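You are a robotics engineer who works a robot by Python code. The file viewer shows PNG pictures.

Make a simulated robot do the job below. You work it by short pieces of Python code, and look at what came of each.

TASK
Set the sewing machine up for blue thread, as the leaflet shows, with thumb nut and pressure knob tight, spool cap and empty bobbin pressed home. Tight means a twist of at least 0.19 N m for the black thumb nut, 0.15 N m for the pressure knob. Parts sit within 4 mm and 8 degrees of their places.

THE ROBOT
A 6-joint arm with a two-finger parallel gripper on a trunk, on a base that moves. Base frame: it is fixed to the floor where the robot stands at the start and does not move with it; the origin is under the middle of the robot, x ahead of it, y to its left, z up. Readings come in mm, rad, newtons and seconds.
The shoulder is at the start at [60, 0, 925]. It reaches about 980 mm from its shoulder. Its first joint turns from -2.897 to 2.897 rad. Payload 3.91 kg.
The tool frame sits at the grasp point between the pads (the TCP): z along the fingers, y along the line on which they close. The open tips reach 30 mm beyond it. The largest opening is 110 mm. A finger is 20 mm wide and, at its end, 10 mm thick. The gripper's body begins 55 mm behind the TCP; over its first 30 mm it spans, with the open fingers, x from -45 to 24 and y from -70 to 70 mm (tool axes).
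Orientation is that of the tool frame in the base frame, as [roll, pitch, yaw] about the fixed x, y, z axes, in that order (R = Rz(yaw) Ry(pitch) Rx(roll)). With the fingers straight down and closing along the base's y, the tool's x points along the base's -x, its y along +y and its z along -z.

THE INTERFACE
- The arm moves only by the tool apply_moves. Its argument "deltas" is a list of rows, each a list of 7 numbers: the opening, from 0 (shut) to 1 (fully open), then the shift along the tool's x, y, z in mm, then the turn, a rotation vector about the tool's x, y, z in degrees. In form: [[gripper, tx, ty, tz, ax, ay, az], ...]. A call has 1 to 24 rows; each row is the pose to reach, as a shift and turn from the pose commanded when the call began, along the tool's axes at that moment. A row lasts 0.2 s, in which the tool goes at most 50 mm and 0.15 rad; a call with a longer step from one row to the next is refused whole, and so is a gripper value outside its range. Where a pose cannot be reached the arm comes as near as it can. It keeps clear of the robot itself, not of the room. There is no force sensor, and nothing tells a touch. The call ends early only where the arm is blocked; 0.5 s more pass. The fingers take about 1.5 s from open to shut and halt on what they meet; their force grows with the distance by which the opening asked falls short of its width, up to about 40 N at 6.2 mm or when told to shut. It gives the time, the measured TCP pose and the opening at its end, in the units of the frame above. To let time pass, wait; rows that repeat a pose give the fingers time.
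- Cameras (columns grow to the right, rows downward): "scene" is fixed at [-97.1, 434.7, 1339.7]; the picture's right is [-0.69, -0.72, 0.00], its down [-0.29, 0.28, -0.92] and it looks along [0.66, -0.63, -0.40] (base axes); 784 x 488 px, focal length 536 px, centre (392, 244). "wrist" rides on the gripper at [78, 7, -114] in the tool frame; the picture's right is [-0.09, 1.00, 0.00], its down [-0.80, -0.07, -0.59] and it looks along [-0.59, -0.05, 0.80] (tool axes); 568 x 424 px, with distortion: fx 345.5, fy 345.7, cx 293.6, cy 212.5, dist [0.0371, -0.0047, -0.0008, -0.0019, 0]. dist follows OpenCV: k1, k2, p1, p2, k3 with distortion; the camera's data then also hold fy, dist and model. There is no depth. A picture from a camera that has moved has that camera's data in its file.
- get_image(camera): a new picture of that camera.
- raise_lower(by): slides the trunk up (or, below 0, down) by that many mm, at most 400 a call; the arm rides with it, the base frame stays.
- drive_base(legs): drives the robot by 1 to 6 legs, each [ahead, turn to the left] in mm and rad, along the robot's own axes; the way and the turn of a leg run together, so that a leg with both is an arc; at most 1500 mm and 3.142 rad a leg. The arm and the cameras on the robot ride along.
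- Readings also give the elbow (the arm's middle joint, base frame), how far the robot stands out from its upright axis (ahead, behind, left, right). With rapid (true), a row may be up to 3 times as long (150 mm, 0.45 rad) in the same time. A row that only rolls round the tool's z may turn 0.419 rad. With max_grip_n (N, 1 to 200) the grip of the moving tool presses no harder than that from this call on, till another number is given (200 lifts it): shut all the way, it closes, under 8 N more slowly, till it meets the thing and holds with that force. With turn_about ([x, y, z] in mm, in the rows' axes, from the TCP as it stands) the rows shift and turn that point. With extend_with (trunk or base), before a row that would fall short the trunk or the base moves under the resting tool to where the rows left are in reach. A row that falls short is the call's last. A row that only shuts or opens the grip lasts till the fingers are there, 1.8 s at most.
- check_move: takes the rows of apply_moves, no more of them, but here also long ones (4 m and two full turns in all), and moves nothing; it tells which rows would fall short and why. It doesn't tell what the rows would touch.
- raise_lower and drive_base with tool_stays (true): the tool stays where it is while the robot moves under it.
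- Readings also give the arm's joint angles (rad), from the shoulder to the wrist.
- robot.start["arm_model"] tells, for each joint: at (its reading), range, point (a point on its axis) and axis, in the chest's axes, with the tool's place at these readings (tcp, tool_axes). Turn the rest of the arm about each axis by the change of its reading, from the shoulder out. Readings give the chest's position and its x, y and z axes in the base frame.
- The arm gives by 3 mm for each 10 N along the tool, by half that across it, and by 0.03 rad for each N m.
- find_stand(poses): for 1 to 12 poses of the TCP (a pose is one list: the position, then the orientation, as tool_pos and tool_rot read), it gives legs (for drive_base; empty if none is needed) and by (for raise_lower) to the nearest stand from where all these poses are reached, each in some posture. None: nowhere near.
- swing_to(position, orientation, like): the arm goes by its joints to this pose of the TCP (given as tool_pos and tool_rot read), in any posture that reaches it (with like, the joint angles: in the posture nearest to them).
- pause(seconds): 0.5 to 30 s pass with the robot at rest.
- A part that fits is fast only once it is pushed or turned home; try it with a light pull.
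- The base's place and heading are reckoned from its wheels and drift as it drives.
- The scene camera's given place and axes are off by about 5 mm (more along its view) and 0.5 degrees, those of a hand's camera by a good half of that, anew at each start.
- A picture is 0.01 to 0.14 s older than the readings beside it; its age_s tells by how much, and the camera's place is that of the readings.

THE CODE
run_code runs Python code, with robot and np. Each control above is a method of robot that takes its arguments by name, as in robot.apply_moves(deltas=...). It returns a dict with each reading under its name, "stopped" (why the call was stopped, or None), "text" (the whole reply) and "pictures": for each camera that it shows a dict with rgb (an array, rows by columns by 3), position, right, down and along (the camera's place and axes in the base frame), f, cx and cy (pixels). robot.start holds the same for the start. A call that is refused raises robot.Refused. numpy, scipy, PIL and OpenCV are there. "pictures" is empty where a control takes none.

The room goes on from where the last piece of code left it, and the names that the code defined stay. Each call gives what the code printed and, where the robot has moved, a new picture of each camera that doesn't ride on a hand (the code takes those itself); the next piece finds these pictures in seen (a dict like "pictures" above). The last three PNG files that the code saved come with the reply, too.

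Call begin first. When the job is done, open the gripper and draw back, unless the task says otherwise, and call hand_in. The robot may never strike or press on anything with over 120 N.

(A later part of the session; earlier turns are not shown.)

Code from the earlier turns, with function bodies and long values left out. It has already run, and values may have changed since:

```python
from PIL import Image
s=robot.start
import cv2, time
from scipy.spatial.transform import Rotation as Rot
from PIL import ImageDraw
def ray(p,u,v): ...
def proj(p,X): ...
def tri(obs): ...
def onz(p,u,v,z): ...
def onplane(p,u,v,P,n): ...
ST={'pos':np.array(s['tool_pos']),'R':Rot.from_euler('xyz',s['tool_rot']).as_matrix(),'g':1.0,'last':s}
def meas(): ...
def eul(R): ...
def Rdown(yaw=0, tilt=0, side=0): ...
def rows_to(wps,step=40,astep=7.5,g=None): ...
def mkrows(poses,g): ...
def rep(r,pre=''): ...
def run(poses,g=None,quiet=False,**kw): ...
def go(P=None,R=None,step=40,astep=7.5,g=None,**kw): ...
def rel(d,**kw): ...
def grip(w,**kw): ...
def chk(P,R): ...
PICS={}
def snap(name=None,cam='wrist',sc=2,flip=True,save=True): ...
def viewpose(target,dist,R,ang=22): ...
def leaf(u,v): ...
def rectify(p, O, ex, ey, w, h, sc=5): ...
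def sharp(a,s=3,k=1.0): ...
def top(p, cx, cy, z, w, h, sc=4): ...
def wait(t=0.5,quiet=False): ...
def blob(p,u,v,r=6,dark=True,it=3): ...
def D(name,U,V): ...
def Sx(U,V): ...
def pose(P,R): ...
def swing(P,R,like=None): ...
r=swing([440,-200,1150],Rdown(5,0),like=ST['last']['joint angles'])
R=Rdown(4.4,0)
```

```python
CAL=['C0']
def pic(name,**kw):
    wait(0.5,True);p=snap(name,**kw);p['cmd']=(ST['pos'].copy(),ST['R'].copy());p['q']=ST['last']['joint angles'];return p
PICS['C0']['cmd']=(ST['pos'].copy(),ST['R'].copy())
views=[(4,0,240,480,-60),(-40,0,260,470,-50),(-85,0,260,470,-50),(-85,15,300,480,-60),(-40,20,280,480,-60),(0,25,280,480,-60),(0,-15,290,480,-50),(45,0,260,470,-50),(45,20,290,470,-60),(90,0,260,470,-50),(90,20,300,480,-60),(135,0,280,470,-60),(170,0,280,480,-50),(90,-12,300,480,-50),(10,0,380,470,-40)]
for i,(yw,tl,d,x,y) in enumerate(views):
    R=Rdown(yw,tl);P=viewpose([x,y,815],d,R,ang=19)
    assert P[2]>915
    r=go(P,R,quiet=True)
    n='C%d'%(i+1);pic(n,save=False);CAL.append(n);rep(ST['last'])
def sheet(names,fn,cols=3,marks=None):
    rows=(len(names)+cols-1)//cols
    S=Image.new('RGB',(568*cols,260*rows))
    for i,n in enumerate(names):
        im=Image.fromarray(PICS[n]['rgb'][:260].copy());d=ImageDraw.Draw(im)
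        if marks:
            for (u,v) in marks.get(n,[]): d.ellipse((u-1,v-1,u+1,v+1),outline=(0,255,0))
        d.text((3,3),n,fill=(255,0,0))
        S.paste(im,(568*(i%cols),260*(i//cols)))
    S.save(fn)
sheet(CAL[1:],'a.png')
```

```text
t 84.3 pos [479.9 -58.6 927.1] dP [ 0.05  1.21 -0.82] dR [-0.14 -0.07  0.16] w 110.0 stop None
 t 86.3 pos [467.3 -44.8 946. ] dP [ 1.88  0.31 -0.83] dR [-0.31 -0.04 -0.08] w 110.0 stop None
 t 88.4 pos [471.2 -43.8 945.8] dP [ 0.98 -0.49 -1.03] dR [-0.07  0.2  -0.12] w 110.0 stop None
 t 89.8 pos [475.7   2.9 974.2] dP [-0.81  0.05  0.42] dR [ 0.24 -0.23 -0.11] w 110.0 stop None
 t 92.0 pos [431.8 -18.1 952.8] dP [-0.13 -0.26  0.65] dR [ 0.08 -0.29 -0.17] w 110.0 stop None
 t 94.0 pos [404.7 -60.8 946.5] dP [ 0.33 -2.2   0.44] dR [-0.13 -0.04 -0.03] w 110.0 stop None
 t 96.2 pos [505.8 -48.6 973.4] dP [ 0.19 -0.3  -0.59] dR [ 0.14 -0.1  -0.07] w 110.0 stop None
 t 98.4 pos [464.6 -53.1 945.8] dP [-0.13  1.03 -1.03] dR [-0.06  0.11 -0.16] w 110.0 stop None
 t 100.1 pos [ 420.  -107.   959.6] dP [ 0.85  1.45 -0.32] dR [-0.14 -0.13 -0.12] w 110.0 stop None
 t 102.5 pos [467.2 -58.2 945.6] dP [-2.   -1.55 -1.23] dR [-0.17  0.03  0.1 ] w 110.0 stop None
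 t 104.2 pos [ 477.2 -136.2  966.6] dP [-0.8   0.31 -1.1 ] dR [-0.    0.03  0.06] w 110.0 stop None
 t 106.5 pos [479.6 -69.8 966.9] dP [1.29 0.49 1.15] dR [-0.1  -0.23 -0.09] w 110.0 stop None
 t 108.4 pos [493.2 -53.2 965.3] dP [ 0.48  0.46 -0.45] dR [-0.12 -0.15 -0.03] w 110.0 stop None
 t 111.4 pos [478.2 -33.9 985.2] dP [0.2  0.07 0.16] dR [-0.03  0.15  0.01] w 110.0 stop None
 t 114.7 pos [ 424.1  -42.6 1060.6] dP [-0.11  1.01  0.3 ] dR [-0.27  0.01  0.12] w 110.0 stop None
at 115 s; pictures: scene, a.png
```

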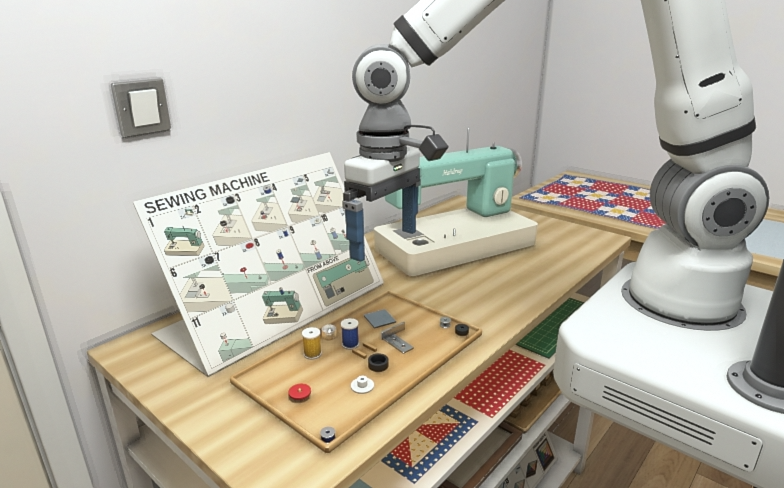

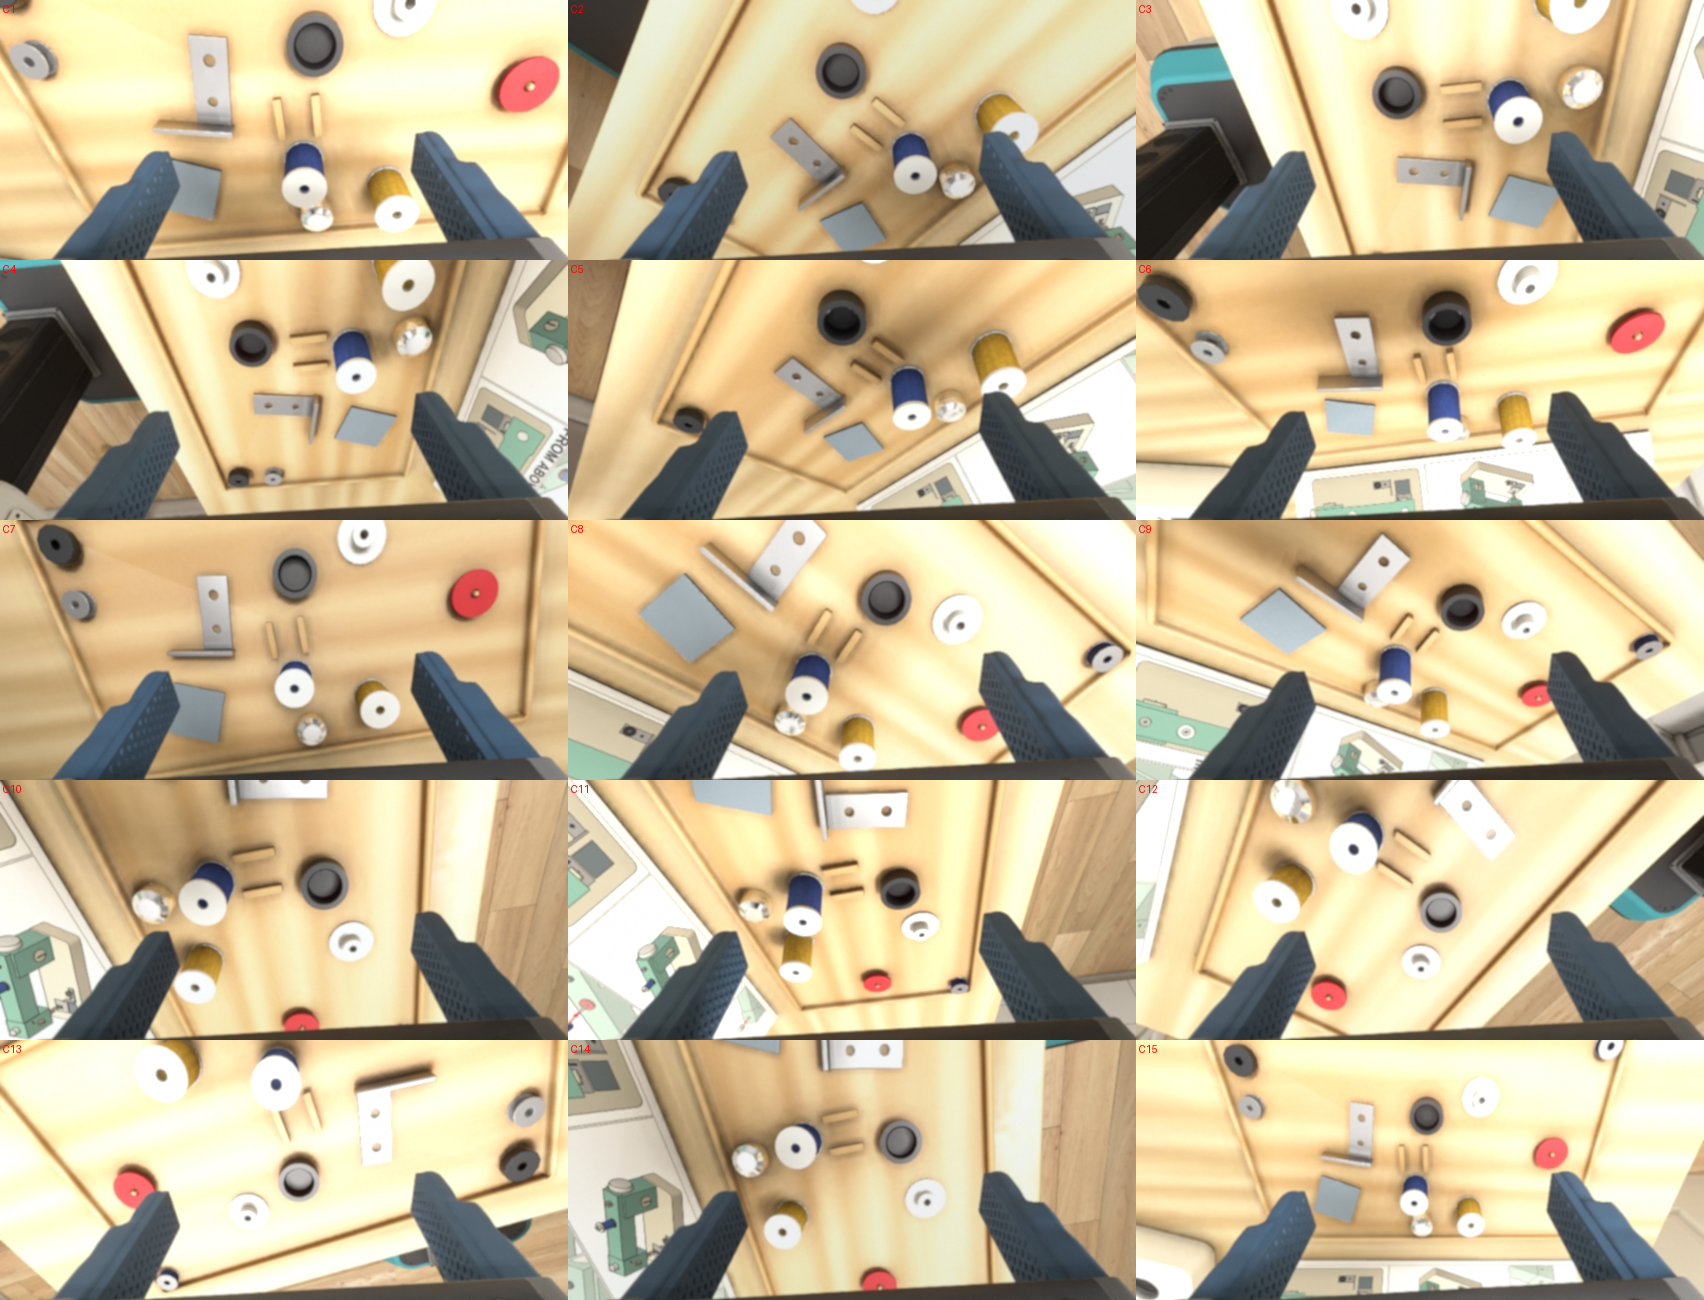

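```python
from scipy.optimize import least_squares
def sh(i,U,V):
    k=i-1;return (PICS['C%d'%i],U-568*(k%3),V-260*(k//3))
init={'blue':tri([sh(1,304,189),sh(3,1518,121),sh(10,203,904),sh(13,276,1084)])[0],
'yel':tri([sh(1,397,214),sh(4,408,285),sh(10,195,987),sh(13,161,1075)])[0],
'cap':tri([sh(7,364,535),sh(3,1356,9),sh(10,353,948),sh(13,248,1217)])[0],
'g1':tri([sh(1,212,101),sh(3,1444,173),sh(11,849,811),sh(13,375,1113)])[0],
'g2':tri([sh(1,209,61),sh(3,1414,171),sh(11,886,811),sh(13,376,1147)])[0],
'eb':tri([sh(1,32,61),sh(7,75,604),sh(13,528,1112)])[0]}
print(init)
def blob2(p,u,v,r,ch=2):
    g=p['rgb'][...,ch].astype(float)
    for _ in range(4):
        x0,y0=int(round(u)),int(round(v));R=int(r)+2
        if x0-R<0 or y0-R<0 or x0+R>567: return None
        sub=g[y0-R:y0+R+1,x0-R:x0+R+1]
        yy,xx=np.mgrid[y0-R:y0+R+1,x0-R:x0+R+1]
        d=np.hypot(xx-u,yy-v);m=d<=r
        bg=np.median(sub[(d>r-1)&(d<r+1)]);lo=sub[m].min()
        if bg-lo<15: return None
        w=np.clip((bg-sub)-(bg-lo)*0.35,0,(bg-lo)*0.35)*m
        u,v=(w*xx).sum()/w.sum(),(w*yy).sum()/w.sum()
    return u,v
def free(u,v):
    if v>228 or v<6: return False
    if v>125 and (u<188 or u>405): return False
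    return True
OBS=[];marks={}
for n in CAL:
    p=PICS[n]
    for k,X in init.items():
        u,v=proj(p,X)[0]
        if not(8<u<560) or not free(u,v): continue
        dist=(X-p['position'])@p['along']
        b=blob2(p,u,v,max(5.5,345/dist*(6.5 if k!='cap' else 5.5)))
        if b is None or np.hypot(b[0]-u,b[1]-v)>6: continue
        OBS.append((n,k,b[0],b[1]));marks.setdefault(n,[]).append(b)
print(len(OBS))
keys=list(init)
def Rc(p): return np.stack([p['right'],p['down'],p['along']],1)
# nominal mount from the data
Rm=Rot.from_matrix([PICS[n]['tcp'][1].T@Rc(PICS[n]) for n in CAL]).mean().as_matrix()
tm=np.array([PICS[n]['tcp'][1].T@(PICS[n]['position']-PICS[n]['tcp'][0]) for n in CAL]);print(tm.mean(0),tm.std(0));tm=tm.mean(0)
print(Rm.T, np.degrees([Rot.from_matrix(Rm.T@PICS[n]['tcp'][1].T@Rc(PICS[n])).as_rotvec() for n in CAL]).std(0))
def camfrom(p,P,R,t=None,Rk=None):
    t=HE[0] if t is None else t;Rk=HE[1] if Rk is None else Rk
    q=dict(p);M=R@Rk;q['position']=P+R@t;q['right'],q['down'],q['along']=M.T;return q
def tooln(p):
    # average of the two noisy readings
    P1,R1=p['tcp'];R2=Rc(p)@Rm.T;Ra=Rot.from_matrix([R1,R2]).mean().as_matrix()
    P2=p['position']-Ra@tm
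    return (P1+P2)/2,Ra
def res(x):
    t=tm+x[:3];Rk=Rm@Rot.from_rotvec(np.radians(x[3:6])).as_matrix()
    X=x[6:6+3*len(keys)].reshape(-1,3);dv=x[6+3*len(keys):].reshape(-1,6)
    out=[];cams={}
    for i,n in enumerate(CAL):
        P,R=tooln(PICS[n]);cams[n]=camfrom(PICS[n],P+dv[i,:3],Rot.from_rotvec(np.radians(dv[i,3:])).as_matrix()@R,t,Rk)
    for n,k,u,v in OBS: out+=list((proj(cams[n],X[keys.index(k)])[0]-[u,v])/0.3)
    out+=list((dv[:,:3]/0.45).ravel())+list((dv[:,3:]/0.1).ravel())+list(x[:3]/3)+list(x[3:6]/0.3)
    return np.array(out)
x0=np.r_[np.zeros(6),np.ravel([init[k] for k in keys]),np.zeros(6*len(CAL))]
sol=least_squares(res,x0,loss='soft_l1')
x=sol.x;print('mount',x[:6]);cov=np.linalg.inv(sol.jac.T@sol.jac);print('sd',np.sqrt(np.diag(cov))[:9])
rr=res(x)[:2*len(OBS)]*0.3;print('rms px',rr.std(),np.abs(rr).max())
for i,k in enumerate(keys):print(k,x[6+3*i:9+3*i])
print(x[6+3*len(keys):].reshape(-1,6))
HE=[tm+x[:3],Rm@Rot.from_rotvec(np.radians(x[3:6])).as_matrix()]
```

```text
{'blue': array([529.17, -52.63, 842.88]), 'yel': array([551.26,  12.92, 843.47]), 'cap': array([425.68,   6.46, 810.38]), 'g1': array([ 482.97, -115.16,  803.05]), 'g2': array([ 457.05, -112.79,  803.78]), 'eb': array([ 454.74, -224.09,  807.06])}
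71
[  77.94    6.75 -114.45] [0.75 1.09 0.85]
[[-0.09  1.    0.  ]
 [-0.8  -0.07 -0.59]
 [-0.59 -0.05  0.8 ]] [0.06 0.06 0.08]
mount [-0.72  1.86 -0.97 -0.33 -0.23 -0.42]
sd [0.62 0.55 1.49 0.09 0.16 0.22 0.31 0.31 0.83]
rms px 0.10391252537576903 0.3576832282066534
blue [527.63 -52.29 849.29]
yel [549.32  12.64 849.18]
cap [426.51   5.29 819.32]
g1 [ 483.13 -114.24  809.71]
g2 [ 457.1  -112.48  809.55]
eb [ 456.91 -219.86  816.08]
[[-0.2  -0.23 -0.01 -0.03  0.03 -0.04]
 [ 0.1  -0.43  0.3  -0.01 -0.02  0.02]
 [-0.37 -0.21  0.13 -0.04  0.03 -0.02]
 [ 0.03 -0.12 -0.01 -0.03 -0.01  0.02]
 [ 0.47 -0.07  0.2  -0.05 -0.05 -0.01]
 [-0.18  0.12 -0.43  0.01  0.05  0.02]
 [ 0.24  1.14 -0.39  0.05  0.02  0.02]
 [-0.2   0.2   0.42  0.02  0.04  0.04]
 [ 0.06 -0.13  0.1  -0.01 -0.01 -0.03]
 [-0.08 -0.03 -0.06  0.   -0.   -0.03]
 [ 0.24  0.3   0.26  0.03 -0.03  0.01]
 [-0.01  0.05 -0.18 -0.02  0.03 -0.02]
 [-0.02  0.02 -0.3  -0.   -0.    0.02]
 [ 0.02 -0.26 -0.18  0.01 -0.03  0.11]
 [-0.16  0.44  0.06  0.05  0.02  0.03]
 [ 0.11 -0.09  0.03  0.   -0.03 -0.05]]
at 115 s; pictures: none, as the robot has not moved
```

```python
go([440,-300,1000],Rdown(0,0))
ims=[]
for w in [110,80,50,25,0]:
    r=grip(w);p=pic('G%d'%w,save=False);p['w']=ST['last']['width'];print(p['w'])
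def tcam(p): return camfrom(p,np.zeros(3),np.eye(3))
def crop(p,u0,v0,u1,v1,sc,pts=None,lines=None,flip=False,grid=0):
    a=cv2.resize(p['rgb'][v0:v1,u0:u1],None,fx=sc,fy=sc,interpolation=cv2.INTER_CUBIC)
    im=Image.fromarray(a);d=ImageDraw.Draw(im)
    f=lambda u,v:((u-u0+0.5)*sc-0.5,(v-v0+0.5)*sc-0.5)
    if grid:
        for u in range((u0//grid+1)*grid,u1,grid): d.line([f(u,v0),f(u,v0+1.5)],fill=(255,0,0));d.text(f(u,v0+1.5),str(u),fill=(255,0,0))
        for v in range((v0//grid+1)*grid,v1,grid): d.line([f(u0,v),f(u0+1.5,v)],fill=(255,0,0));d.text(f(u0+1.5,v),str(v),fill=(255,0,0))
    for uv in (pts if pts is not None else []):
        x,y=f(*uv);d.ellipse((x-2,y-2,x+2,y+2),fill=(255,0,255))
    cols=[(0,255,0),(255,0,0),(0,255,255),(255,0,255),(255,128,0),(0,0,255)]
    for i,L in enumerate(lines or []):
        d.line([f(*uv) for uv in L],fill=cols[i%6],width=1)
    return im
def stack(ims,fn,cols=1):
    w=max(i.width for i in ims);h=max(i.height for i in ims)
    S=Image.new('RGB',(w*cols,h*((len(ims)+cols-1)//cols)))
    for k,i in enumerate(ims):S.paste(i,(w*(k%cols),h*(k//cols)))
    S.save(fn)
ims=[]
for w in [110,50,25,0]:
    p=PICS['G%d'%w];c=tcam(p);hw=p['w']/2
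    L=[proj(c,[[10,s*hw,-10],[10,s*hw,30],[-10,s*hw,30],[-10,s*hw,-10]]) for s in(-1,1)]
    ims.append(crop(p,130,110,470,260,3,lines=L,grid=20))
stack(ims[:2],'a.png');stack(ims[2:],'b.png')
```

```text
t 116.6 pos [ 438.5 -299.9  998.2] dP [-1.5  0.1 -1.8] dR [-0.15 -0.06  0.03] w 110.0 stop None
 t 116.8 pos [ 438.9 -299.8  998.3] dP [-1.1  0.2 -1.7] dR [-0.21 -0.11  0.03] w 110.0 stop None
110.0
 t 118.1 pos [ 440.3 -300.4  998.2] dP [ 0.3 -0.4 -1.8] dR [-0.21  0.06  0.15] w 79.9 stop None
79.9
 t 119.6 pos [ 440.3 -300.4  998. ] dP [ 0.3 -0.4 -2. ] dR [-0.21  0.06  0.15] w 50.0 stop None
50.0
 t 120.9 pos [ 440.4 -300.3  997.8] dP [ 0.4 -0.3 -2.2] dR [-0.21  0.06  0.15] w 25.3 stop None
25.3
 t 122.2 pos [ 440.7 -300.1  997.4] dP [ 0.7 -0.1 -2.6] dR [-0.21  0.06  0.15] w 0.0 stop None
0.0
at 123 s; pictures: scene, a.png, b.png
```

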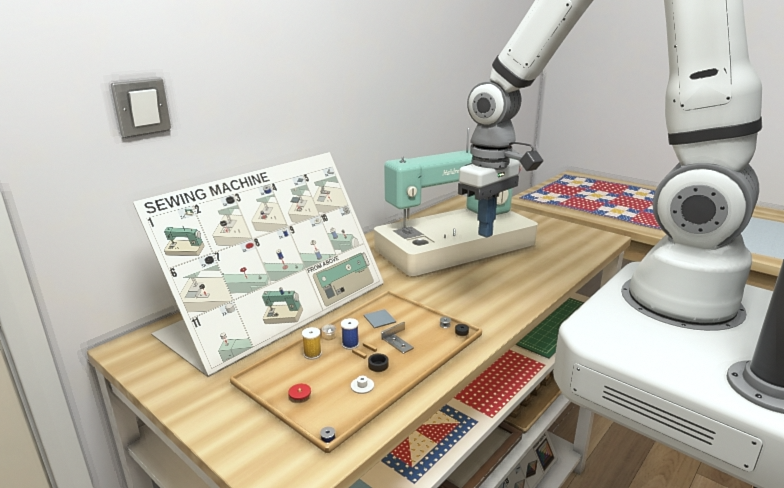

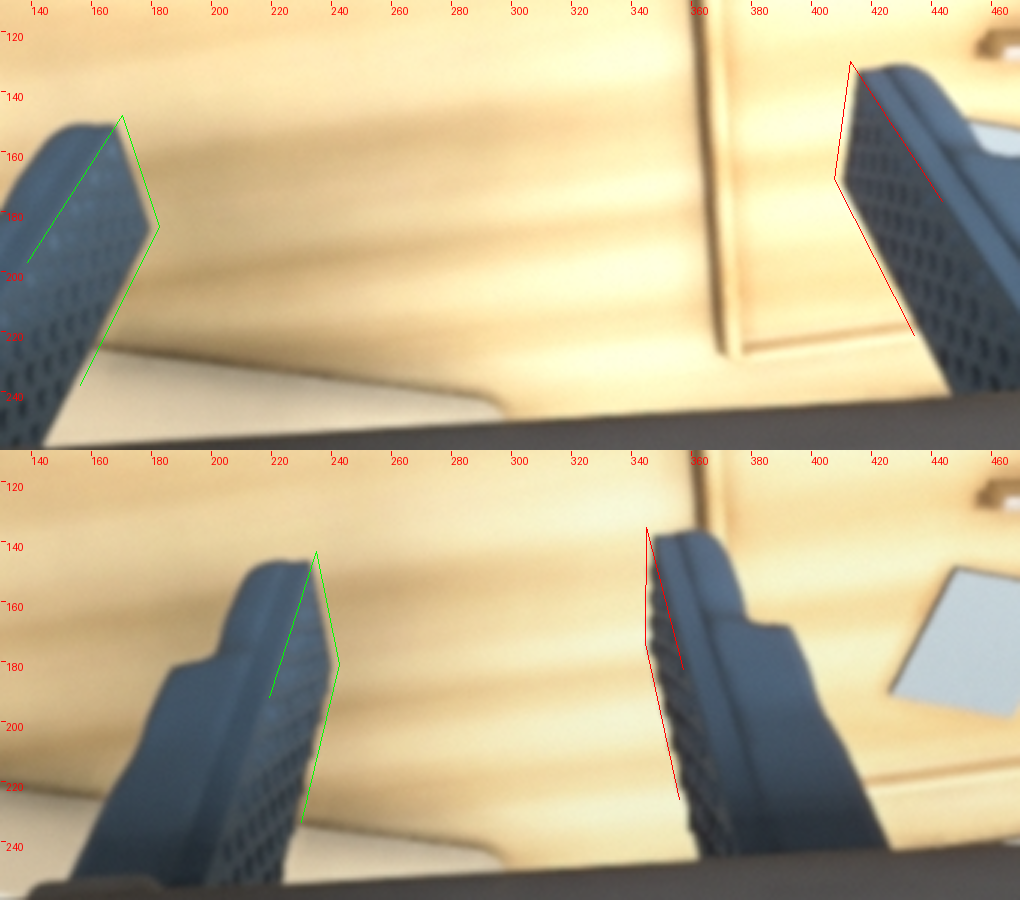

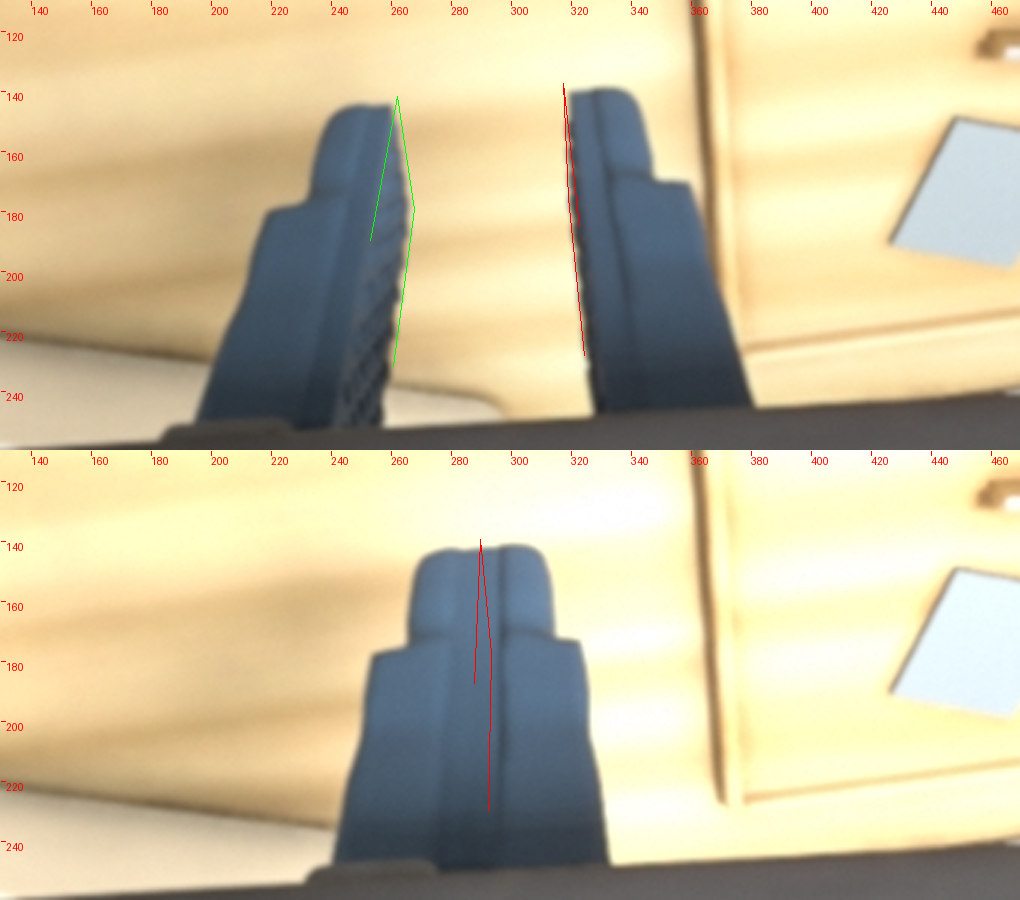

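```python
for i,n in enumerate(CAL):
    P,R=tooln(PICS[n]);dv=x[6+3*len(keys):].reshape(-1,6)[i]
    PICS[n]['cam']=camfrom(PICS[n],P+dv[:3],Rot.from_rotvec(np.radians(dv[3:])).as_matrix()@R)
TRAYPTS={k:x[6+3*i:9+3*i].copy() for i,k in enumerate(keys)}
def pic(name,save=False,**kw):
    wait(0.5,True);p=snap(name,save=save,**kw);p['cmd']=(ST['pos'].copy(),ST['R'].copy());p['q']=ST['last']['joint angles'];p['w']=ST['last']['width']
    p['tool']=tooln(p);p['cam']=camfrom(p,*p['tool']);return p
def cam(n): return PICS[n]['cam']
def zoom(n,X,rad=50,sc=6,lines=None,pts=None,flip=True):
    c=cam(n) if isinstance(n,str) else n
    u,v=proj(c,X)[0];u0=int(np.clip(u-rad,0,c['rgb'].shape[1]-2*rad));v0=int(np.clip(v-rad,0,c['rgb'].shape[0]-2*rad))
    im=crop(c,u0,v0,u0+2*rad,v0+2*rad,sc,lines=[proj(c,L) for L in lines] if lines else None,pts=proj(c,pts) if pts is not None else None,grid=0 if flip else 10)
    return im.rotate(180) if flip else im
grip(110)
ims=[]
for n,yw,tl,X in [('D0',20,35,[445,-45,812]),('D1',20,35,[480,85,812]),('D2',30,30,[375,110,812]),('D3',-20,35,[540,-130,812]),('D4',0,35,[435,-220,812])]:
    R=Rdown(yw,tl);P=viewpose(X,225,R,ang=17);print(P)
    go([P[0],P[1],950],R,quiet=True);go(P,R);pic(n);ims.append(zoom(n,X,70,4));rel([0,0,950-P[2]],quiet=True)
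stack(ims,'a.png',3)
```

```text
t 124.5 pos [ 440.1 -301.7  997.3] dP [ 0.1 -1.7 -2.7] dR [-0.21  0.06  0.15] w 110.1 stop None
[399.96 -61.66 901.88]
 t 127.7 pos [398.  -62.5 900. ] dP [-1.96 -0.84 -1.88] dR [-0.09  0.33 -0.07] w 110.1 stop None
[434.96  68.34 901.88]
 t 131.1 pos [437.5  67.3 900.2] dP [ 2.54 -1.04 -1.68] dR [-0.11  0.38 -0.07] w 110.1 stop None
[340.48  89.78 905.72]
 t 134.3 pos [340.2  89.9 904.8] dP [-0.28  0.12 -0.92] dR [ 0.11 -0.16 -0.16] w 110.1 stop None
[ 494.79 -113.81  901.88]
 t 138.2 pos [ 493.2 -113.5  901.3] dP [-1.59  0.31 -0.58] dR [-0.16 -0.07 -0.  ] w 110.1 stop None
[ 386.98 -220.25  901.88]
!! t: 140.4
tool_pos: [440.7, -168.9, 949.0]
tool_rot: [-3.139, 0.613, 2.971]
width: 110.1
joint angles: [-0.7, 0.337, 0.0, 2.56, -1.812, 0.513, 2.721]
elbow: [234.1, -238.9, 1468.0]
out of reach, approached as far as the arm can: row 3 (row 3: joint 3 at its end (1 is at the shoulder); short by 34.0 mm and 0.087 rad)
joints allow a turn about the tool's z of: [0.175, -5.585]
trunk travel left (down, up): [-527.0, 83.0]
robot x, y, heading: [60.8, -367.5, 0.104]
stands out: [440.0, 260.0, 263.0, 263.0]
chest position: [60.6, -365.9, 1103.1]
chest axes: [[0.9947, 0.1025, -0.0003], [-0.1025, 0.9947, -0.0003], [0.0003, 0.0004, 1.0]]
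 t 140.4 pos [ 440.7 -168.9  949. ] dP [53.72 51.35 -1.  ] dR [-0.13 -0.11 -9.86] w 110.1 stop None
!! t: 140.7
tool_pos: [440.6, -169.0, 949.1]
tool_rot: [-3.14, 0.611, 2.972]
width: 110.1
joint angles: [-0.7, 0.337, 0.0, 2.56, -1.808, 0.513, 2.719]
elbow: [234.1, -238.9, 1468.0]
out of reach, approached as far as the arm can: row 1 (row 1: joint 3 at its end (1 is at the shoulder); short by 30.0 mm and 0.052 rad)
joints allow a turn about the tool's z of: [0.175, -5.585]
trunk travel left (down, up): [-527.0, 83.0]
robot x, y, heading: [60.7, -367.5, 0.104]
stands out: [440.0, 260.0, 263.0, 263.0]
chest position: [60.4, -366.2, 1103.1]
chest axes: [[0.9947, 0.1025, -0.0001], [-0.1025, 0.9947, -0.0001], [0.0001, 0.0002, 1.0]]
 t 140.7 pos [ 440.6 -169.   949.1] dP [53.62 51.25 47.22] dR [-0.08 -0.   -9.77] w 110.1 stop None
at 142 s; pictures: scene, a.png
```

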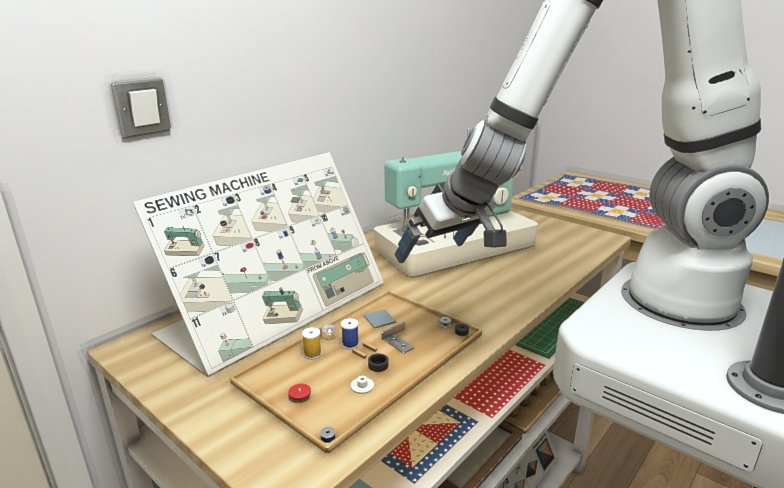

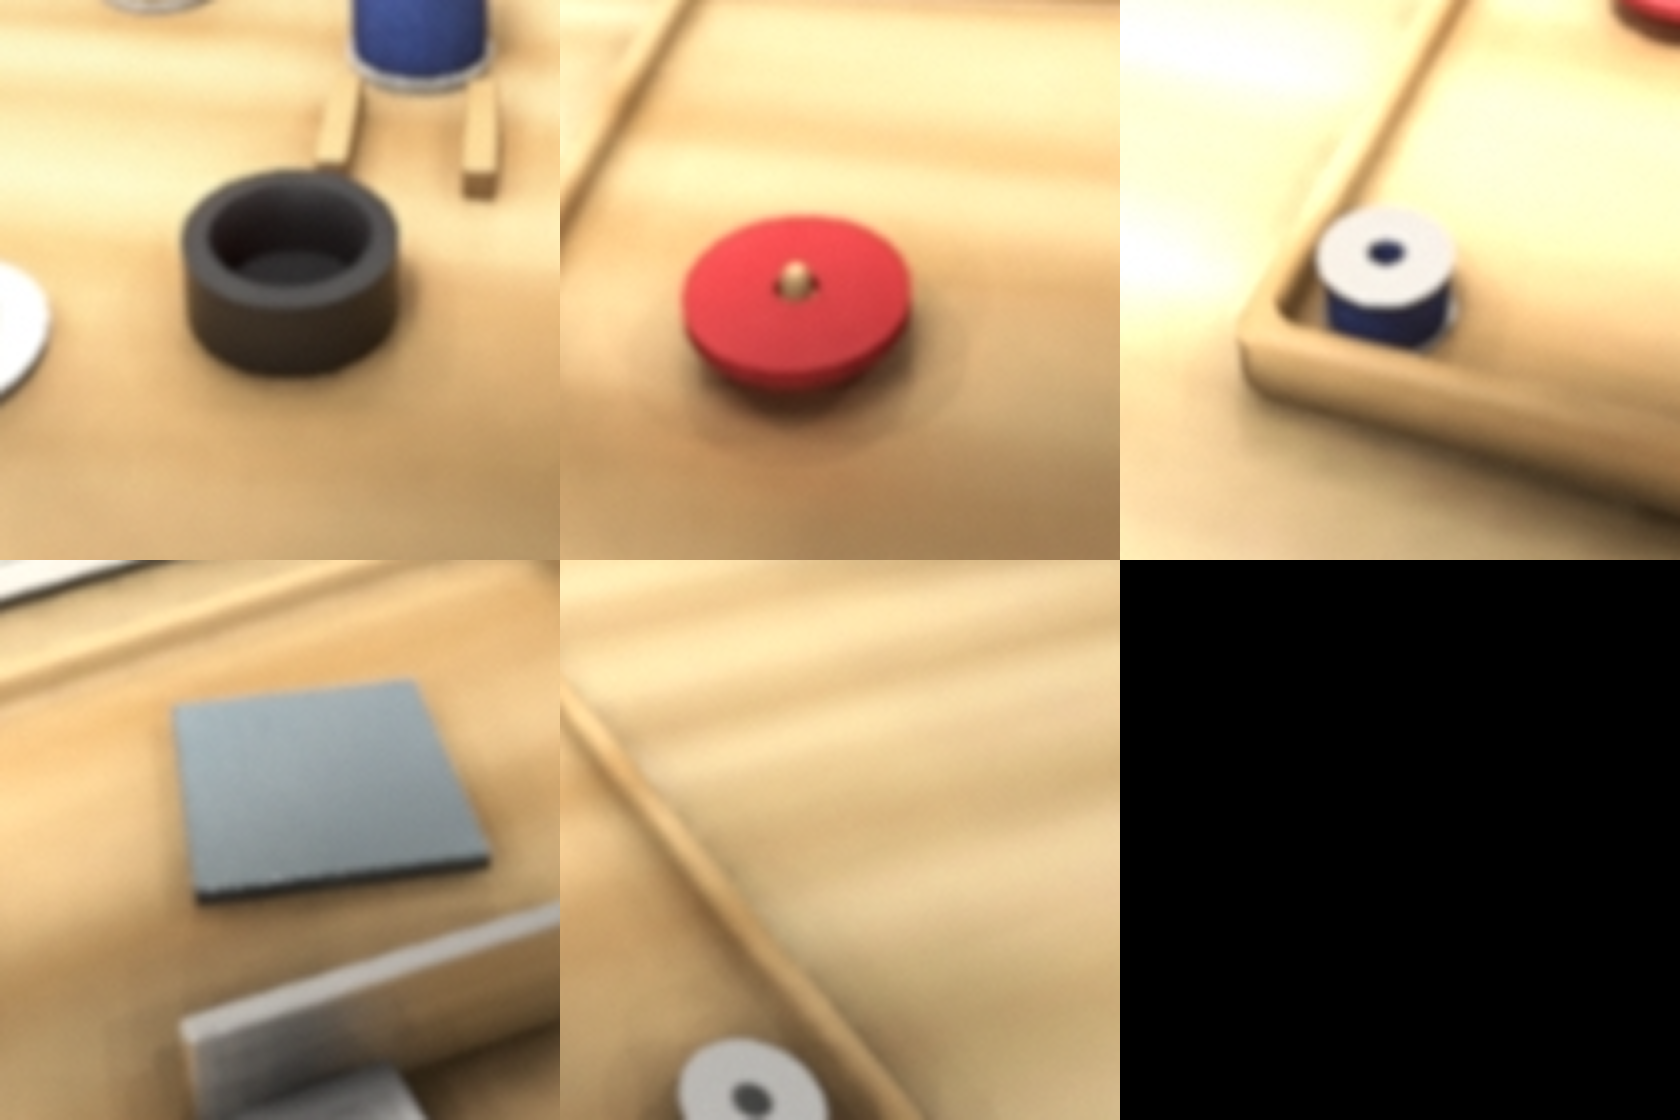

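```python
r=swing([480,-250,1010],Rdown(-10,15),like=[-0.3,0.3,0,2.1,0,0.5,0.5]);print(r['text'])
WELL=np.array([658,-378,860.])
BED=[]
for i,(yw,tl,d,X) in enumerate([(-16,25,260,[648,-400,860]),(-16,35,230,[648,-400,860]),(10,30,250,[648,-400,860]),(-45,28,250,[648,-400,860]),(-16,15,280,[630,-400,860])]):
    R=Rdown(yw,tl);P=viewpose(X,d,R,ang=17);print(P)
    go(P,R);n='B%d'%i;pic(n);BED.append(n);print(ST['last']['joint angles'])
stack([zoom(n,[648,-400,860],100,3) for n in BED],'a.png',3)
```

```text
swing t 144.5 pos [ 480.2 -249.8 1009.7] dP [ 0.2  0.2 -0.3] dR [-0.33 -0.07 -0.14] w 110.1 stop None
t: 144.5
tool_pos: [480.2, -249.8, 1009.7]
tool_rot: [-3.136, 0.264, 2.966]
width: 110.1
joint angles: [-0.272, 0.138, 0.0, 2.409, -0.375, 0.396, 0.885]
elbow: [204.8, -327.3, 1491.0]
trunk travel left (down, up): [-527.0, 83.0]
robot x, y, heading: [60.7, -367.5, 0.104]
stands out: [464.0, 260.0, 263.0, 263.0]
chest position: [60.3, -366.2, 1103.1]
chest axes: [[0.9947, 0.1025, -0.0001], [-0.1025, 0.9947, -0.0002], [0.0, 0.0002, 1.0]]
[ 595.25 -384.04  982.86]
 t 146.1 pos [ 595.1 -385.3  984.1] dP [-0.15 -1.26  1.24] dR [0.13 0.16 0.31] w 110.1 stop None
[0.105, 0.337, 0.0, 2.262, -0.754, 0.168, 0.998]
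[ 598.02 -385.77  952.96]
 t 147.9 pos [ 597.3 -386.5  952.9] dP [-0.72 -0.73 -0.06] dR [ 0.09  0.03 -0.14] w 110.1 stop None
[0.082, 0.417, 0.0, 2.356, -2.477, 0.279, 2.747]
[ 590.51 -409.63  970.77]
!! t: 149.1
tool_pos: [594.1, -391.9, 960.4]
tool_rot: [-3.125, 0.574, 3.037]
width: 110.1
joint angles: [0.15, 0.387, 0.0, 2.353, -2.871, 0.176, 2.923]
elbow: [304.2, -371.2, 1457.1]
out of reach, approached as far as the arm can: row 2 (row 2: joint 4 at its end (1 is at the shoulder); short by 5.0 mm and 0.07 rad)
joints allow a turn about the tool's z of: [0.0, -5.934]
trunk travel left (down, up): [-527.0, 83.0]
robot x, y, heading: [60.7, -367.5, 0.104]
stands out: [567.0, 260.0, 263.0, 263.0]
chest position: [60.4, -366.3, 1103.1]
chest axes: [[0.9947, 0.1025, -0.0002], [-0.1025, 0.9947, 0.0], [0.0002, 0.0, 1.0]]
 t 149.1 pos [ 594.1 -391.9  960.4] dP [  3.59  17.73 -10.37] dR [ -0.71  -2.92 -16.49] w 110.1 stop None
[0.15, 0.387, 0.0, 2.353, -2.866, 0.176, 2.918]
[ 609.9  -361.19  972.74]
 t 151.1 pos [ 611.4 -363.7  973.9] dP [ 1.5  -2.51  1.16] dR [ 0.12 -0.06 -0.17] w 110.1 stop None
[-0.049, 0.435, 0.0, 2.152, -1.025, 0.456, 1.854]
[ 588.54 -386.66 1007.53]
 t 153.1 pos [ 590.4 -387.3 1006.2] dP [ 1.86 -0.64 -1.33] dR [-0.19  0.04 -0.13] w 110.1 stop None
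[0.127, 0.316, 0.0, 2.154, -0.171, 0.422, 0.405]
at 154 s; pictures: scene, a.png
```

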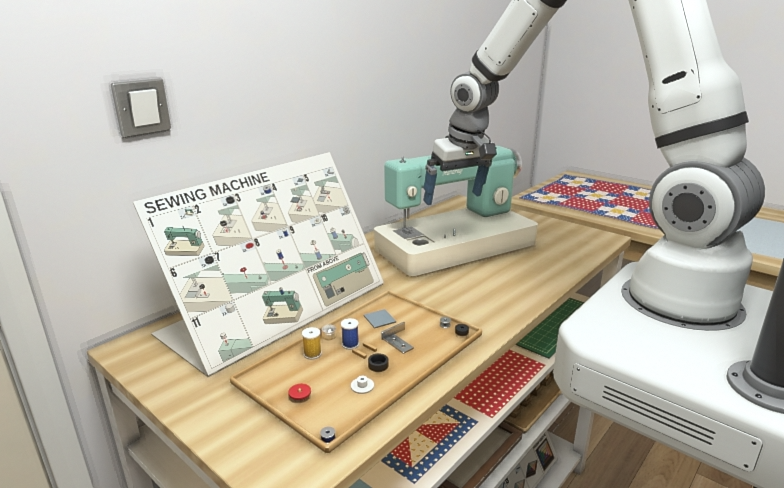

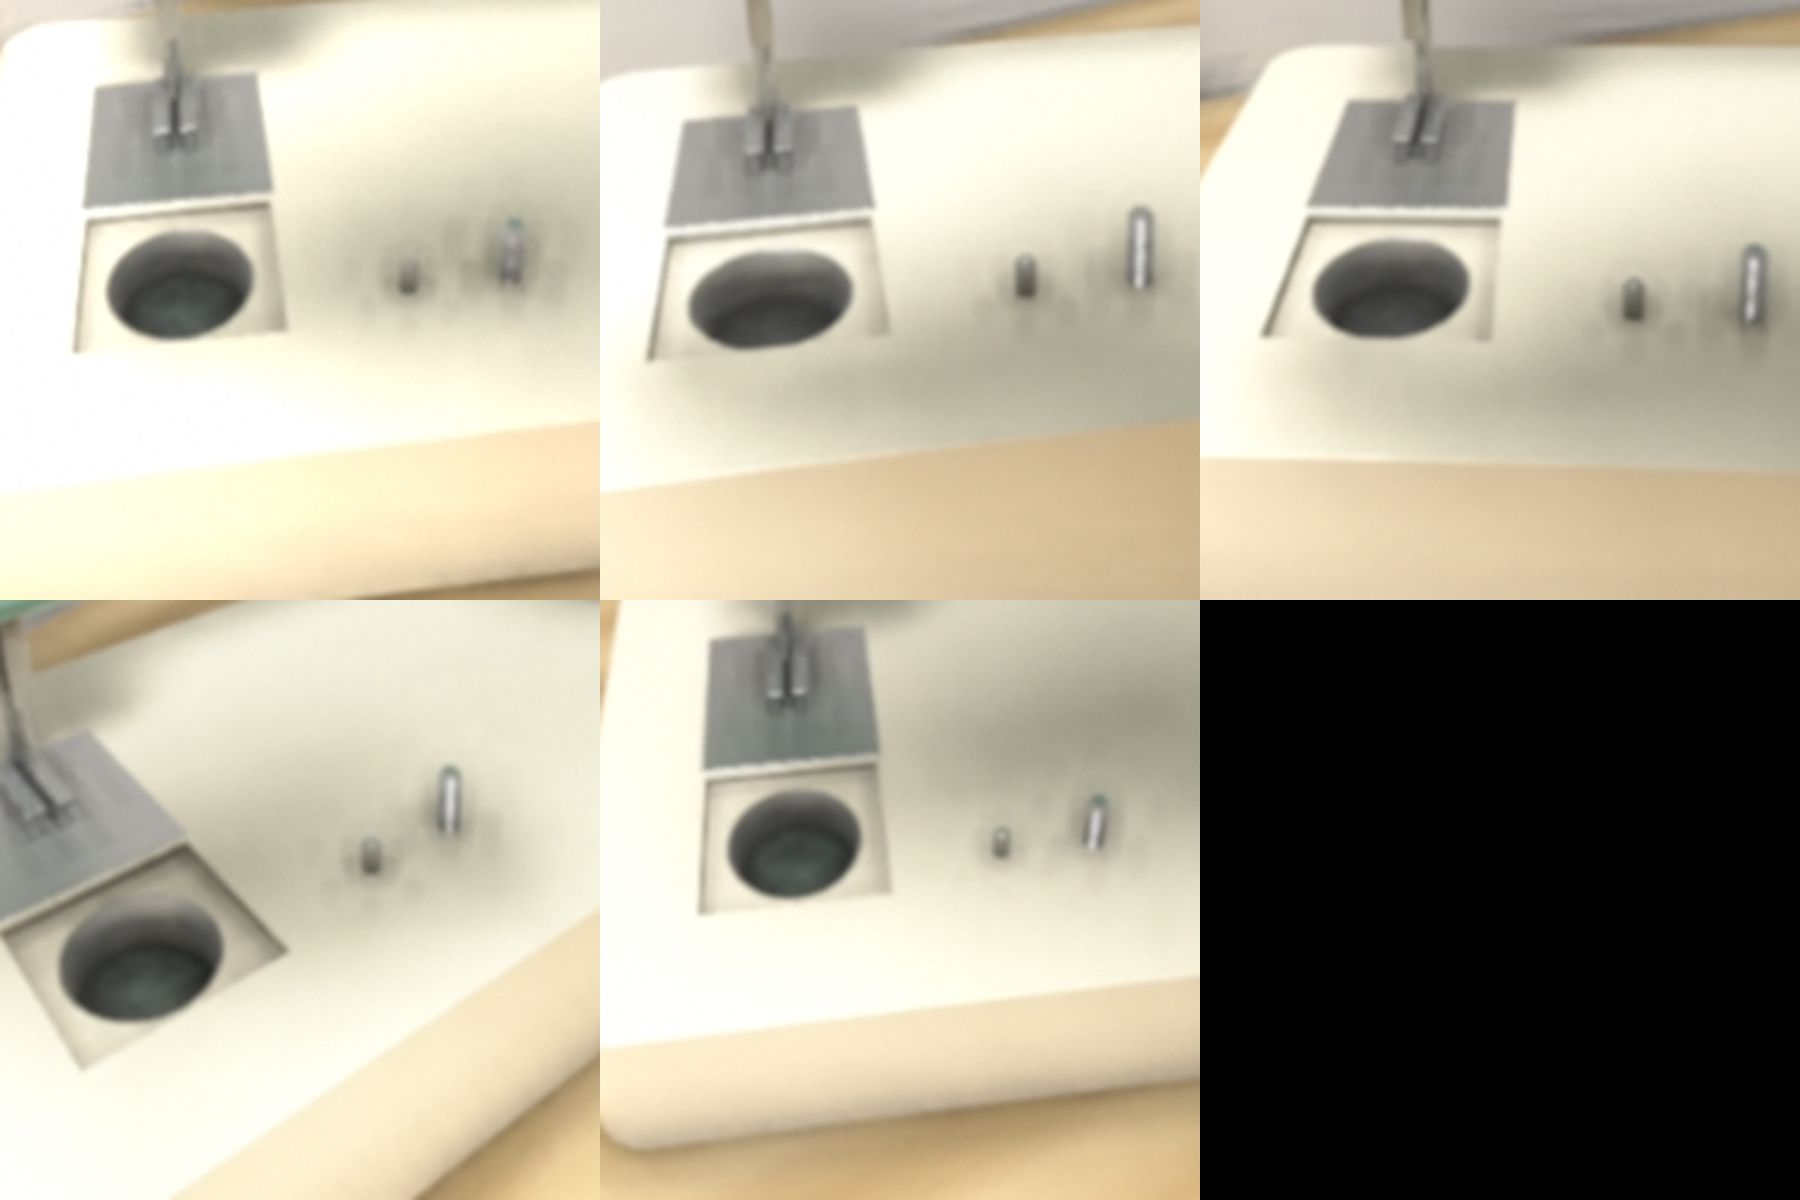

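```python
AM=s['arm_model'];JI=[0,1,3,4,5,6]
RNG=np.array(AM['range'])
def chest():
    r=ST['last'];return np.array(r['chest position']),np.array(r['chest axes'])
def fk(q,ch=None,full=False):
    cp,ca=chest() if ch is None else ch
    R=np.eye(3);t=np.zeros(3);pts=[];axes=[]
    for j in JI:
        a=np.array(AM['axis'][j]);a=a/np.linalg.norm(a);p0=np.array(AM['point'][j])
        pts.append(R@p0+t);axes.append(R@a)
        Rj=Rot.from_rotvec(a*(q[j]-AM['at'][j])).as_matrix()
        t=R@(p0-Rj@p0)+t;R=R@Rj
    A=ca.T
    P=A@(R@np.array(AM['tcp'])+t)+cp;Rt=A@R@np.array(AM['tool_axes']).T
    if full: return P,Rt,np.array(pts)@A.T+cp,np.array(axes)@A.T
    return P,Rt
print(fk(ST['last']['joint angles']),meas())
def ik(P,R,q0,ch=None):
    q=np.array(q0,float)
    for it in range(60):
        p,r,pts,ax=fk(q,ch,True)
        e=np.r_[(P-p)/300,Rot.from_matrix(R@r.T).as_rotvec()]
        if np.abs(e).max()<1e-4:break
        J=np.r_[np.cross(ax,p-pts).T/300,ax.T]
        dq=np.linalg.solve(J.T@J+1e-5*np.eye(6),J.T@e);m=np.abs(dq).max()
        q[JI]+=dq*min(1,0.3/m)
    return q,np.abs(e).max()
def plan(wps,dz=0,q0=None,show=True):
    cp,ca=chest();ch=(cp+[0,0,dz],ca)
    q=np.array(ST['last']['joint angles'] if q0 is None else q0);Q=[]
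    for P,R in rows_to(wps,20,4):
        q,e=ik(P,R,q,ch);Q.append(np.r_[q,e])
    Q=np.array(Q);mar=np.minimum(Q[:,:7]-RNG[:,0],RNG[:,1]-Q[:,:7])[:,JI].min(0)
    ok=mar.min()>0.02 and Q[:,7].max()<1e-3
    if show or not ok: print('ok',ok,'end',Q[-1,:7],'margin',mar,'min|q5|',np.abs(Q[:,5]).min().round(2))
    return ok,Q
cp,ca=chest()
for dz in (0,-100,-180,-250):
    print('dz',dz)
    for nm,P,R in [('well',[650,-378,890],Rdown(-16,15)),('well25',[645,-378,890],Rdown(-16,25)),('case',[440,-45,835],Rdown(0,15)),('case',[440,-45,835],Rdown(45,15)),('bob',[370,110,840],Rdown(45,15)),('nut',[410,-215,840],Rdown(0,15)),('nut',[410,-215,840],Rdown(0,0)),('spool',[688,-564,1160],Rdown(-16,0)),('knob',[744,-402,1100],Rdown(-16,0))]:
        q,e=ik(np.array(P,float),R,[0,0.3,0,2,0,0.8,0.3],(cp+[0,0,dz],ca));print('  ',nm,q,round(e,4))
```

```text
(array([ 591.08, -385.88, 1007.67]), array([[-0.93,  0.28,  0.25],
       [ 0.27,  0.96, -0.08],
       [-0.26, -0.  , -0.97]])) (array([ 590.5, -387.5, 1006.3]), array([[-0.93,  0.28,  0.25],
       [ 0.27,  0.96, -0.08],
       [-0.26, -0.  , -0.97]]))
dz 0
   well [ 0.11  0.65  0.    2.   -0.29  0.24  0.55] 0.0
   well25 [ 0.09  0.63  0.    2.12 -1.82  0.13  2.09] 0.0
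   case [-0.77  0.71  0.    2.2  -1.24  0.21  2.08] 0.0
   case [-0.67  0.69  0.    2.25 -0.04 -0.06  0.03] 0.0001
   bob [-1.01  0.77  0.    1.98 -0.52  0.17  0.83] 0.0
   nut [-0.45  0.61  0.    2.59 -2.68  0.31  3.23] 0.0
   nut [-0.36  0.6   0.    2.46 -0.    0.08  0.47] 0.0
   spool [ 0.45  0.54  0.    1.31  0.    1.3  -0.07] 0.0
   knob [0.17 0.63 0.   1.31 0.   1.2  0.21] 0.0
dz -100
   well [ 0.11  0.46  0.    1.98 -0.16  0.46  0.41] 0.0
   well25 [ 0.09  0.41  0.    2.11 -0.55  0.24  0.8 ] 0.0001
   case [-0.77  0.46  0.    2.21 -0.6   0.36  1.42] 0.0
   case [-0.67  0.43  0.    2.26  0.01  0.18 -0.02] 0.0
   bob [-1.01  0.56  0.    1.99 -0.24  0.36  0.55] 0.0
   nut [-0.45  0.25  0.    2.6  -1.12  0.15  1.65] 0.0
   nut [-0.36  0.3   0.    2.47 -0.    0.38  0.46] 0.0
   spool [ 0.45  0.53  0.    1.05  0.    1.56 -0.07] 0.0
   knob [0.17 0.59 0.   1.11 0.   1.44 0.21] 0.0
dz -180
   well [ 0.11  0.33  0.    1.91 -0.12  0.65  0.36] 0.0
   well25 [ 0.09  0.27  0.    2.04 -0.3   0.42  0.54] 0.0001
   case [-0.77  0.29  0.    2.17 -0.39  0.55  1.19] 0.0
   case [-0.67  0.26  0.    2.22  0.01  0.4  -0.01] 0.0
   bob [-1.01  0.41  0.    1.95 -0.16  0.54  0.46] 0.0
   nut [-0.45  0.    0.    2.54 -0.36  0.39  0.87] 0.0
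   nut [-0.36  0.09  0.    2.41 -0.    0.64  0.46] 0.0
   spool [ 0.45  0.6   0.    0.71  0.    1.83 -0.07] 0.0
   knob [0.17 0.61 0.   0.85 0.   1.68 0.21] 0.0
dz -250
   well [ 0.11  0.25  0.    1.82 -0.1   0.82  0.33] 0.0
   well25 [ 0.09  0.18  0.    1.95 -0.22  0.6   0.45] 0.0
   case [-0.77  0.17  0.    2.1  -0.3   0.73  1.08] 0.0
   case [-0.67  0.13  0.    2.15  0.    0.6  -0.01] 0.0
   bob [-1.01  0.31  0.    1.88 -0.13  0.71  0.42] 0.0
   nut [-0.45 -0.16  0.    2.45 -0.23  0.64  0.72] 0.0
   nut [-0.36 -0.05  0.    2.32 -0.    0.87  0.46] 0.0
   spool [ 0.45  0.72  0.    0.31  0.    2.11 -0.07] 0.0496
   knob [0.17 0.78 0.   0.35 0.   2.02 0.21] 0.0
at 154 s; pictures: none, as the robot has not moved
```

```python
go([500,-370,1200],Rdown(-16,10))
r=robot.raise_lower(by=-180);ST['last']=r;print(r['text']);wait(1)
r=swing([520,-370,1040],Rdown(-16,15),like=ST['last']['joint angles'])
def sgo(P,R=None,**kw):
    R=ST['R'] if R is None else R
    ok,Q=plan([(np.array(P,float),R)],show=False)
    if not ok: raise Exception('plan fails')
    return go(P,R,**kw)
BED=['B0','B1','B3','B4']
for i,(yw,tl,d,X) in enumerate([(-16,25,230,[648,-400,860]),(15,25,250,[648,-400,860]),(40,20,270,[635,-410,860]),(-45,22,250,[648,-400,860]),(-70,15,280,[630,-410,860]),(-16,5,300,[625,-400,860])]):
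    R=Rdown(yw,tl);P=viewpose(X,d,R,ang=17);print(P)
    sgo(P,R);n='B%d'%(i+5);pic(n);BED.append(n);print(ST['last']['joint angles'])
stack([zoom(n,[648,-400,860],100,3) for n in BED[4:]],'a.png',3)
```

```text
t 155.2 pos [ 501.6 -371.1 1198.5] dP [ 1.6 -1.1 -1.5] dR [-0.08  0.05 -0.09] w 110.1 stop None
t: 157.9
tool_pos: [502.5, -372.1, 1018.2]
tool_rot: [-3.14, 0.172, 2.861]
width: 110.1
joint angles: [0.105, -0.112, 0.0, 2.073, -0.058, 1.016, 0.305]
elbow: [112.6, -362.2, 1323.8]
trunk travel left (down, up): [-347.0, 263.0]
robot x, y, heading: [60.7, -367.5, 0.104]
stands out: [478.0, 260.0, 263.0, 263.0]
chest position: [59.3, -366.0, 923.8]
chest axes: [[0.9947, 0.1025, -0.0001], [-0.1025, 0.9947, 0.0], [0.0001, 0.0, 1.0]]
wait t 158.9 pos [ 502.5 -372.2 1017.8] dP [   2.5   -2.2 -182.2] dR [-0.05  0.16 -0.09] w 110.1 stop None
swing t 159.7 pos [ 519.9 -369.3 1040.4] dP [-0.1  0.7  0.4] dR [-0.15  0.21 -0.19] w 110.1 stop None
[ 614.3  -390.44  960.57]
 t 161.0 pos [ 615.8 -390.8  959.4] dP [ 1.5  -0.36 -1.17] dR [-0.06  0.1  -0.17] w 110.1 stop None
[0.117, 0.113, 0.0, 2.037, -0.208, 0.581, 0.419]
[ 601.11 -412.05  975.43]
 t 162.9 pos [ 601.2 -412.7  975.4] dP [ 0.09 -0.65 -0.03] dR [ 0.07 -0.14 -0.11] w 110.1 stop None
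[0.286, 0.077, 0.0, 2.035, 0.305, 0.651, -0.651]
[ 595.83 -441.43  995.18]
 t 164.5 pos [ 596.  -441.   994.8] dP [ 0.17  0.43 -0.38] dR [0.1  0.01 0.  ] w 110.1 stop None
[0.389, 0.138, 0.0, 1.885, 0.356, 0.953, -1.166]
[ 618.44 -369.73  977.81]
 t 167.8 pos [ 619.2 -369.5  977.3] dP [ 0.76  0.23 -0.51] dR [-0.14  0.13 -0.03] w 110.1 stop None
[0.0, 0.168, 0.0, 1.902, -0.393, 0.862, 1.11]
[ 616.43 -368.62 1007.53]
 t 169.5 pos [ 616.9 -368.5 1006.9] dP [ 0.47  0.12 -0.63] dR [-0.06  0.13 -0.15] w 110.1 stop None
[0.016, 0.216, 0.0, 1.731, -0.278, 1.14, 1.419]
[ 601.77 -391.26 1031.39]
 t 172.0 pos [ 601.5 -392.1 1031. ] dP [-0.27 -0.84 -0.39] dR [ 0.3  -0.13  0.3 ] w 110.1 stop None
[0.161, 0.161, 0.0, 1.719, -0.017, 1.175, 0.227]
at 172 s; pictures: scene, a.png
```

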